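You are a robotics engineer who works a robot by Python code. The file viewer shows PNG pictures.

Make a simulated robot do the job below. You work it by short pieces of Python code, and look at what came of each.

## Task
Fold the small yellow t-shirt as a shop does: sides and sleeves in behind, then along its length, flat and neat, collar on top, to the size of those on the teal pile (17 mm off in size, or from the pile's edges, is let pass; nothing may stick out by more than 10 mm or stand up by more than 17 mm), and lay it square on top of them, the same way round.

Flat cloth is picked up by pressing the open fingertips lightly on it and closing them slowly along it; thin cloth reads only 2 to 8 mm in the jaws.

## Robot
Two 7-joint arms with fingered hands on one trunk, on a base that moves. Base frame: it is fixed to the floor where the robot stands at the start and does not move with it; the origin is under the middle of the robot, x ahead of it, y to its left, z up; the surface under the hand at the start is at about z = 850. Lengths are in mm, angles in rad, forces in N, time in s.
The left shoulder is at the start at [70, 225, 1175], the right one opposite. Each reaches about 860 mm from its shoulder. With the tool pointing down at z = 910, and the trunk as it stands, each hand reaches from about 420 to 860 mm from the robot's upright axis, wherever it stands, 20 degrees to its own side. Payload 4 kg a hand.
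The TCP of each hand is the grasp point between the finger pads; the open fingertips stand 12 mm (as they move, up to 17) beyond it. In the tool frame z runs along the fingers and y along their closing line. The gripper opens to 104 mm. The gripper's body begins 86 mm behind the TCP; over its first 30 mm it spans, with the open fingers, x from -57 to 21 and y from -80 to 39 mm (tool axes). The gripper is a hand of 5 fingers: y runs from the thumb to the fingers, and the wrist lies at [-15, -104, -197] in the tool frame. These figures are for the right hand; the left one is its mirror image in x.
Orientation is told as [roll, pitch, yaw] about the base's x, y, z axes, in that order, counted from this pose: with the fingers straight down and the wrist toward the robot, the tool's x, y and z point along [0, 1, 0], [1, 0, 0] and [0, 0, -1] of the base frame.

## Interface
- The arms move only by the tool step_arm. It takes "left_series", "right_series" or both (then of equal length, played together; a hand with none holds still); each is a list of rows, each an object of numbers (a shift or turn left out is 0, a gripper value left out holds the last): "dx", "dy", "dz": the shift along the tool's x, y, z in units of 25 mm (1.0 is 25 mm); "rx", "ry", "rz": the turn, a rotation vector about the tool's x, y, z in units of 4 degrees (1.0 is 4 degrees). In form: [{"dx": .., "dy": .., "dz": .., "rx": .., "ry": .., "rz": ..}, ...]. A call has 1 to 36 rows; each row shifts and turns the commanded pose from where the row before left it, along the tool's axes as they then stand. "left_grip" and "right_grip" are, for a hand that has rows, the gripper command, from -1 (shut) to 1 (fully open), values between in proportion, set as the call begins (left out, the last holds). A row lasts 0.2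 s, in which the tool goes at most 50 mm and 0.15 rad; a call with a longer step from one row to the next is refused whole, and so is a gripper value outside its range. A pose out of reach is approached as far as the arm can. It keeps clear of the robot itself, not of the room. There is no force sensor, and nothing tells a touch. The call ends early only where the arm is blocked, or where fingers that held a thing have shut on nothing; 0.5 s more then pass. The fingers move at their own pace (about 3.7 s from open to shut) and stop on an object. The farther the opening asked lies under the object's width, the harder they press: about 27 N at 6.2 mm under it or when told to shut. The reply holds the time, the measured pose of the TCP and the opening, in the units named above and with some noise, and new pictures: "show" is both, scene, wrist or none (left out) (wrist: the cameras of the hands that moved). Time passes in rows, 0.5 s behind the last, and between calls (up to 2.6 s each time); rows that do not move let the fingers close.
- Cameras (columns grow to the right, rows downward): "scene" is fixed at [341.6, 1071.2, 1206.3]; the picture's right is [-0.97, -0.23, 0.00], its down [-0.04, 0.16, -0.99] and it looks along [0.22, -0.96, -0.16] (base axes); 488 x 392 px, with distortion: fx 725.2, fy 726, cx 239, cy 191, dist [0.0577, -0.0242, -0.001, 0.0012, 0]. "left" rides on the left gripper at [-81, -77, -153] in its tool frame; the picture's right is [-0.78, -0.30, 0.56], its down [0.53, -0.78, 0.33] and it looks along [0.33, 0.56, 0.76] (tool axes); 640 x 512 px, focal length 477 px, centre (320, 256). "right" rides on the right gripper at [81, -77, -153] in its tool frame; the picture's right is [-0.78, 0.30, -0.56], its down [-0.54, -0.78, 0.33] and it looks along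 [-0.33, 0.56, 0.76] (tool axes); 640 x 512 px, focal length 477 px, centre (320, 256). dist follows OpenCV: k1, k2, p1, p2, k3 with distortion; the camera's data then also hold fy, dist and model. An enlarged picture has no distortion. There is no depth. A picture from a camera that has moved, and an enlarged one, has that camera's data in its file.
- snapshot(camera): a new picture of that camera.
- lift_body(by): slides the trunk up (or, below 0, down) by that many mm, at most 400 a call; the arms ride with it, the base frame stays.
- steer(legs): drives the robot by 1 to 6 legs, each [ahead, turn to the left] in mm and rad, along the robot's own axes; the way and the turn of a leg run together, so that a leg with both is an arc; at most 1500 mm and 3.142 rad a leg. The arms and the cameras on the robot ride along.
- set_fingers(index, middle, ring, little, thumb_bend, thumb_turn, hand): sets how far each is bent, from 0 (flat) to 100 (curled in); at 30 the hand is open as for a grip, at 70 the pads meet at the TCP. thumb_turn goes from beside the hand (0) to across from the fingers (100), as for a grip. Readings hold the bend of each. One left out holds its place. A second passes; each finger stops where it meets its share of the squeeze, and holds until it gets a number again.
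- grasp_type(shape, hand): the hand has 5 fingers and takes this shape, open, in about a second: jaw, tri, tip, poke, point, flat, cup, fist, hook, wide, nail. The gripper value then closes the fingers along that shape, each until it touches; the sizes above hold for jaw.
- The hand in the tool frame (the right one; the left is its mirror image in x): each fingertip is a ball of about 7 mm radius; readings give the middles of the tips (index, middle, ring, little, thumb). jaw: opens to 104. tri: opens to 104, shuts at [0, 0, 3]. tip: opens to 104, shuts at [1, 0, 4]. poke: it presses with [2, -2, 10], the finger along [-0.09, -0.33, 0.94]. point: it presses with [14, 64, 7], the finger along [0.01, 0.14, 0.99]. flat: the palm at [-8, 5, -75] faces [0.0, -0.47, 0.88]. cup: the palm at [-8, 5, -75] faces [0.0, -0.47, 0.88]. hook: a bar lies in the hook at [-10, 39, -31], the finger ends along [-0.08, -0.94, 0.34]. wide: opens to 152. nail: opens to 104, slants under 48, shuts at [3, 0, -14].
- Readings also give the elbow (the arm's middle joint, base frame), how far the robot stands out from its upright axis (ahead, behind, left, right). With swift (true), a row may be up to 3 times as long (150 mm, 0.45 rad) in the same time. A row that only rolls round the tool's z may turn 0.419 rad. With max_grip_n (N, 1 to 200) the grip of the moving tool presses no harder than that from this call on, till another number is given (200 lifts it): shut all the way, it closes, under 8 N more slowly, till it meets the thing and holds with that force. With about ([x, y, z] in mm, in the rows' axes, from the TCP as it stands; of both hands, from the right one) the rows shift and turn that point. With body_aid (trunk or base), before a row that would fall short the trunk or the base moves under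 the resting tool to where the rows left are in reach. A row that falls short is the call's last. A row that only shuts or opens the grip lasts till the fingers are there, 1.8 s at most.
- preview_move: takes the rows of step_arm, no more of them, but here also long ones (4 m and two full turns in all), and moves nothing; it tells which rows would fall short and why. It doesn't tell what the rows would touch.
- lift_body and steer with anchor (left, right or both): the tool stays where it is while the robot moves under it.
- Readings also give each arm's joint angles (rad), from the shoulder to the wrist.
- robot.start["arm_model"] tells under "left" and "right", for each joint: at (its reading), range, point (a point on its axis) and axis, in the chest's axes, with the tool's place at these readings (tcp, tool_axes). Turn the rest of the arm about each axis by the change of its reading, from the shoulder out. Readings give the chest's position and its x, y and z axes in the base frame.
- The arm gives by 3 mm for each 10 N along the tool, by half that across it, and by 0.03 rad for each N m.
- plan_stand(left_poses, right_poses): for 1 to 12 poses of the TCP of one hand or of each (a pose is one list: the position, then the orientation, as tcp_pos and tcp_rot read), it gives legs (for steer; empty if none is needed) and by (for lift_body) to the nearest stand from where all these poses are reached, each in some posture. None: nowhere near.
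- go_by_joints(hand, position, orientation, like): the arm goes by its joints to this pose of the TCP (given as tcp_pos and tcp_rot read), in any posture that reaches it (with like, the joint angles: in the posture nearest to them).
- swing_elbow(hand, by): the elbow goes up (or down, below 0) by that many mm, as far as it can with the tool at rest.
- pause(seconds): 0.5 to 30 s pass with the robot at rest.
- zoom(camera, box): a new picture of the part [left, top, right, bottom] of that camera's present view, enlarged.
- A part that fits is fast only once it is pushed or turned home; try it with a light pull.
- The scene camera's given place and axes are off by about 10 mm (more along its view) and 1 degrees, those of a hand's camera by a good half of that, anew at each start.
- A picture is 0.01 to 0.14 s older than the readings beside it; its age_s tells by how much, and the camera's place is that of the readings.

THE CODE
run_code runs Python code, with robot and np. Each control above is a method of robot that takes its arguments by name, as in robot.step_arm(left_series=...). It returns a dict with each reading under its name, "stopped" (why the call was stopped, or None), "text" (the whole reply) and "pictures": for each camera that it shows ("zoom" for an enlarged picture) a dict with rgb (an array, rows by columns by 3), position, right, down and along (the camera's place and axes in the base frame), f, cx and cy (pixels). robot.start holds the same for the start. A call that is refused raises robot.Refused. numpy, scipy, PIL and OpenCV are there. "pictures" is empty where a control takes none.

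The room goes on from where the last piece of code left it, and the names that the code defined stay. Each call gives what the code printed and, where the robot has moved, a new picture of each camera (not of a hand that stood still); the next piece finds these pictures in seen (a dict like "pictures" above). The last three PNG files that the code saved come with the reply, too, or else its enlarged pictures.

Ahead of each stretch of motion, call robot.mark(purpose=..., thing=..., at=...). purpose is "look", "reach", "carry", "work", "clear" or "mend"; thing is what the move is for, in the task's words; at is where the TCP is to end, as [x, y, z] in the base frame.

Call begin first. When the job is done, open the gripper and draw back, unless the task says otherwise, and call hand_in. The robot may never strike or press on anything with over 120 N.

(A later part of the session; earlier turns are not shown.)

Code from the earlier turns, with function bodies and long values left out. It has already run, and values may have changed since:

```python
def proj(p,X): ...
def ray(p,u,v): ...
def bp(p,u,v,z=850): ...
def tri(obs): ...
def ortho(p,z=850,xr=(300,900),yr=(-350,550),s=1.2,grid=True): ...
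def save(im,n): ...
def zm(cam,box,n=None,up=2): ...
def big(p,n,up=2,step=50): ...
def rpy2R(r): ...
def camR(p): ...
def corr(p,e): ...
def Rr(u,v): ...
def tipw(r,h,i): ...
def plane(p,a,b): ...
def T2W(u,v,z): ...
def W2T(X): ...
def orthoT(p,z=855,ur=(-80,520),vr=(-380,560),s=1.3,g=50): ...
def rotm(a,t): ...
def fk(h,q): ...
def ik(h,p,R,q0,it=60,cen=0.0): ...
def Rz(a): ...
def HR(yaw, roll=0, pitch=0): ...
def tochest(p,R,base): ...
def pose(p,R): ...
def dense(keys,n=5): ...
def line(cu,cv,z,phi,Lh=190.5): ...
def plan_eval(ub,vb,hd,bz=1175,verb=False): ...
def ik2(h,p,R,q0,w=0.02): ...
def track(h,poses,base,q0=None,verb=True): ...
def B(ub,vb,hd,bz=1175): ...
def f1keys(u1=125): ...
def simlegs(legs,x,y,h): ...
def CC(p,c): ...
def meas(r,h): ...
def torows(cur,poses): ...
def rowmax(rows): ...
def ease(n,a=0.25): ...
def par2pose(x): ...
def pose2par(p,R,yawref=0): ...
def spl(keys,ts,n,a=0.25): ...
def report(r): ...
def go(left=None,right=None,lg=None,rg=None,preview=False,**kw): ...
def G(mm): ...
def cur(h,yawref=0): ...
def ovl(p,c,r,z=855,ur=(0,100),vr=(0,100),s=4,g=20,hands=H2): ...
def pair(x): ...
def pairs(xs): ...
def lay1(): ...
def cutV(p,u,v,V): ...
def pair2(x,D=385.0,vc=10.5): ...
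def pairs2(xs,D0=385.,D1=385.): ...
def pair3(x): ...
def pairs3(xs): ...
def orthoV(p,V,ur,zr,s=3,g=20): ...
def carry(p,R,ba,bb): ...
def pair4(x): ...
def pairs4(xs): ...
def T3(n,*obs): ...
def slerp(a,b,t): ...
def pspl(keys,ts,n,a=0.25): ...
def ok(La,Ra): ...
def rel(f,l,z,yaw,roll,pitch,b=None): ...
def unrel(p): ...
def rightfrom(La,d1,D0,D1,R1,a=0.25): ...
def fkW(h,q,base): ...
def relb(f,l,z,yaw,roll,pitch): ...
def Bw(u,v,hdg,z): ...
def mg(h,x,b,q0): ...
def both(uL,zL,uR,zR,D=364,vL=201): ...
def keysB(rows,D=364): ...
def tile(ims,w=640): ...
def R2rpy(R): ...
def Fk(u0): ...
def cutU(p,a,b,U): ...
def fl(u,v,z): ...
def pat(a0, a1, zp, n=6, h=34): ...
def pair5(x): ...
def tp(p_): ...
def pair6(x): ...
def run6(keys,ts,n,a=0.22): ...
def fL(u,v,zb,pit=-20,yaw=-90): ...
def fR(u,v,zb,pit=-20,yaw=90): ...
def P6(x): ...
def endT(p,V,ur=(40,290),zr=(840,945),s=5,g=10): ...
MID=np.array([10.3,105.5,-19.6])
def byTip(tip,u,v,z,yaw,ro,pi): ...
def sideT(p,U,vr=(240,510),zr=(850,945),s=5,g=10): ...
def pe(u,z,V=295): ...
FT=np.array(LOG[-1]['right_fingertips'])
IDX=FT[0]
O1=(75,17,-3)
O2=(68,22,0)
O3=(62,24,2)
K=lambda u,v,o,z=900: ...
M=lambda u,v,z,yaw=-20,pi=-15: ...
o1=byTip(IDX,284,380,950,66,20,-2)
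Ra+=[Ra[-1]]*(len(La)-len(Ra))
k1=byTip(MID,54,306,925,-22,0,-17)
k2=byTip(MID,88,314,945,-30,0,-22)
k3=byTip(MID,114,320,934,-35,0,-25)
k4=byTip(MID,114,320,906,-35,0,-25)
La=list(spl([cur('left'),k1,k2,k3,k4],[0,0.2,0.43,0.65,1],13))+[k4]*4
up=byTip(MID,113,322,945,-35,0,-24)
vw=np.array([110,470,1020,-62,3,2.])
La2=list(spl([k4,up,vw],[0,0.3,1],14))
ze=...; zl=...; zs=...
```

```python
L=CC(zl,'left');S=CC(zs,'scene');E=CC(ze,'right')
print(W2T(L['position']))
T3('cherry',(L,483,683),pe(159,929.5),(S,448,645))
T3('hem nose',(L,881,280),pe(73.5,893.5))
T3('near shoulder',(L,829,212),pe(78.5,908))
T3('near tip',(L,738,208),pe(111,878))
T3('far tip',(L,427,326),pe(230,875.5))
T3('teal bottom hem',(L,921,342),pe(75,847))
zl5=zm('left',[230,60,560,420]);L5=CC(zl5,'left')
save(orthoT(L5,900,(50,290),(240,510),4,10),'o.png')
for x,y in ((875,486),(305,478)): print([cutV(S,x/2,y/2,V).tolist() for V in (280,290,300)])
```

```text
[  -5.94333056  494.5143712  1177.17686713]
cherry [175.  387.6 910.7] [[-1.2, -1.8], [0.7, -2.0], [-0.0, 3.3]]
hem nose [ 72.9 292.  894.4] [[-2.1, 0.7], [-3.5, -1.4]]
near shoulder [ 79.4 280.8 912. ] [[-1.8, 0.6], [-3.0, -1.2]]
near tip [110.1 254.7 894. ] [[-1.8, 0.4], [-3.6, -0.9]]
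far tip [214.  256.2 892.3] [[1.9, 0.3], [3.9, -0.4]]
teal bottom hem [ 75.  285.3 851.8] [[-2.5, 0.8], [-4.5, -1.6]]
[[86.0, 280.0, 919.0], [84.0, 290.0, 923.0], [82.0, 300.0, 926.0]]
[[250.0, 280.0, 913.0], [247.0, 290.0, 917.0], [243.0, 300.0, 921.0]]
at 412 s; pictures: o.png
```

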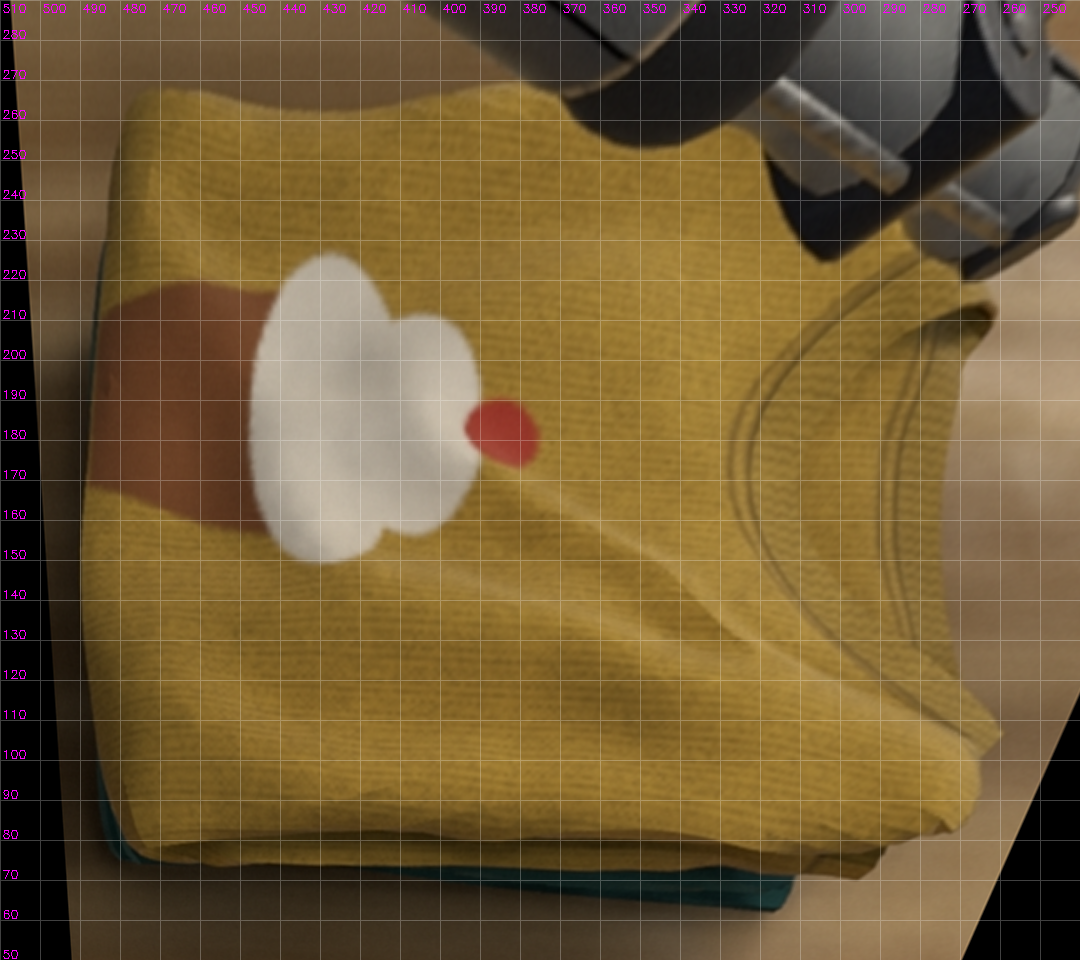

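```python
le=np.array([10,500,1080,-25,0,0.]);re=np.array([90,60,1080,45,0,-5.])
robot.mark(purpose='clear',thing='small yellow t-shirt',at=T2W(*le[:3]).tolist())
La=list(spl([cur('left',-60),le],[0,1],12));Ra=list(spl([cur('right',90),re],[0,1],12))
if ok(La,Ra):
    r=go(La,Ra,1,1)
    print(r['left_bend'],r['right_bend'],r['left_shape'],r['right_shape'])
    zs2=zm('scene',[0,290,240,392],'zs.png')
    print('change in the scene view',np.abs(zs2['rgb'][230:].astype(int)-zs['rgb'][230:]).mean())
```

```text
left 12 [13.38   0.072]
right 12 [24.607  0.117]
t 414.4 stopped None
left meas [   9.   499.1 1079.7  -25.     0.    -0.1] meas-cmd [-1.  -0.9 -0.3 -0.   0.  -0.1] open 0.0 q [1.11, 1.1, -0.85, 2.05, 1.43, -1.29, 0.14]
right meas [  89.8   59.5 1080.    45.1   -0.3   -5.1] meas-cmd [-0.2 -0.5  0.   0.1 -0.3 -0.1] open 96.0 q [1.49, 1.32, -1.34, 2.33, 1.28, -1.06, 0.58]
[0.0, 1.0, 0.0, 0.0, 70.0, 0.0] [1.0, 1.0, 1.0, 0.0, 32.0, 0.0] flat flat
change in the scene view 5.192483808945558
at 414 s; pictures: scene, right, left, zs.png
```

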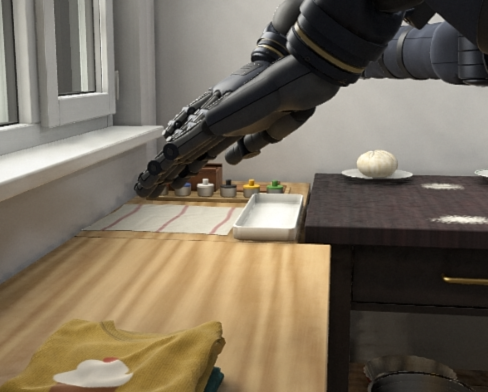

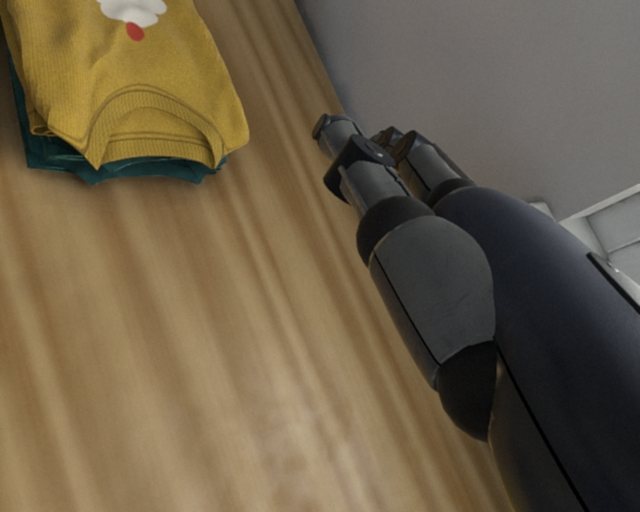

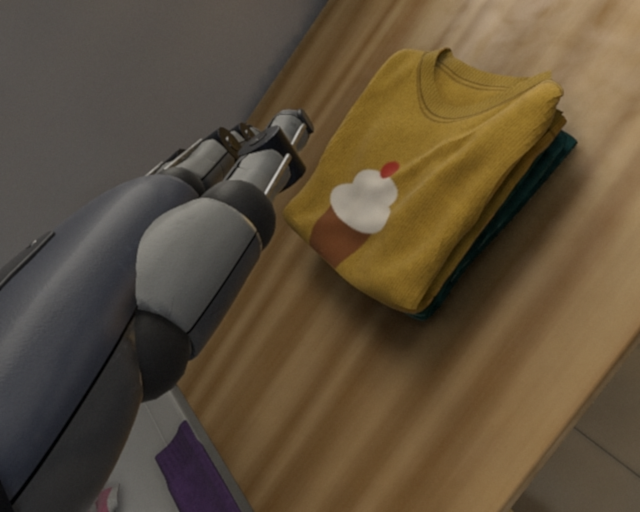

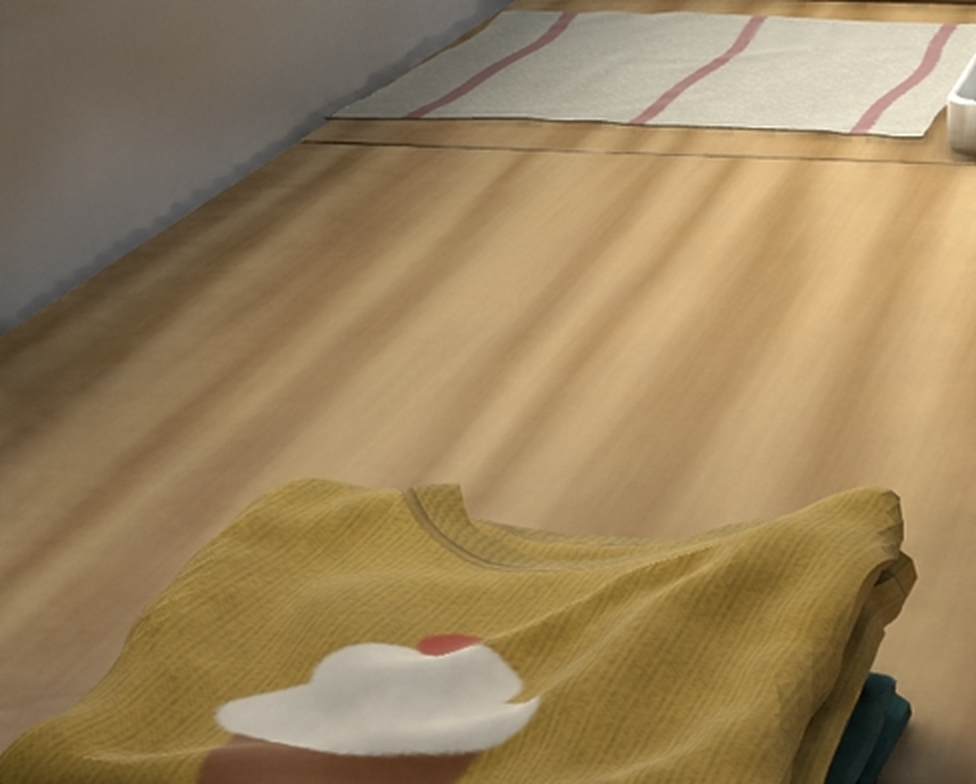

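```python
r=robot.grasp_type(shape='jaw',hand='left')
print(r['stopped'],r['left_opening'],r['right_opening'],r['left_shape'],r['left_bend'])
```

```text
None 97.7 96.0 jaw [28.0, 29.0, 27.0, 25.0, 32.0, 90.0]
at 415 s; pictures: scene, left
```

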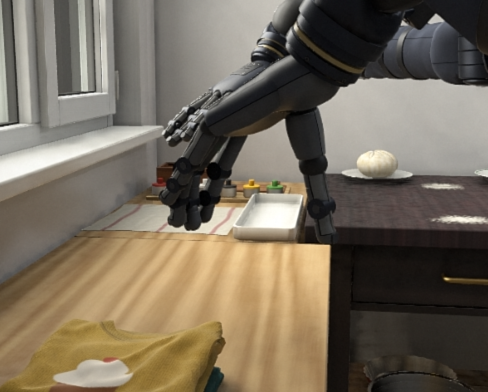

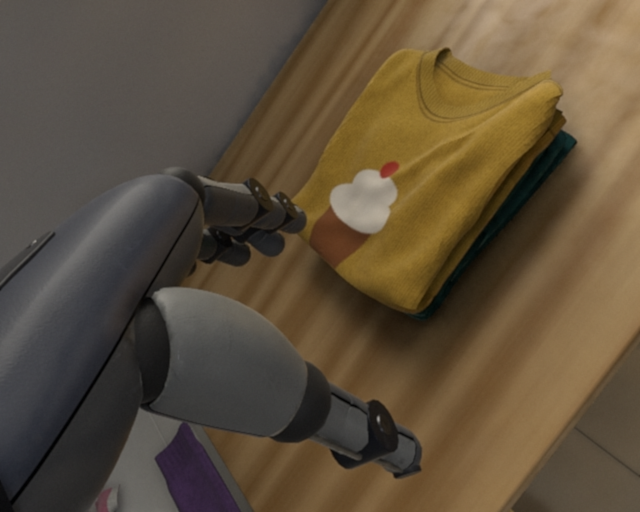

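Request:
hand_in()

```text
Handed in.
```

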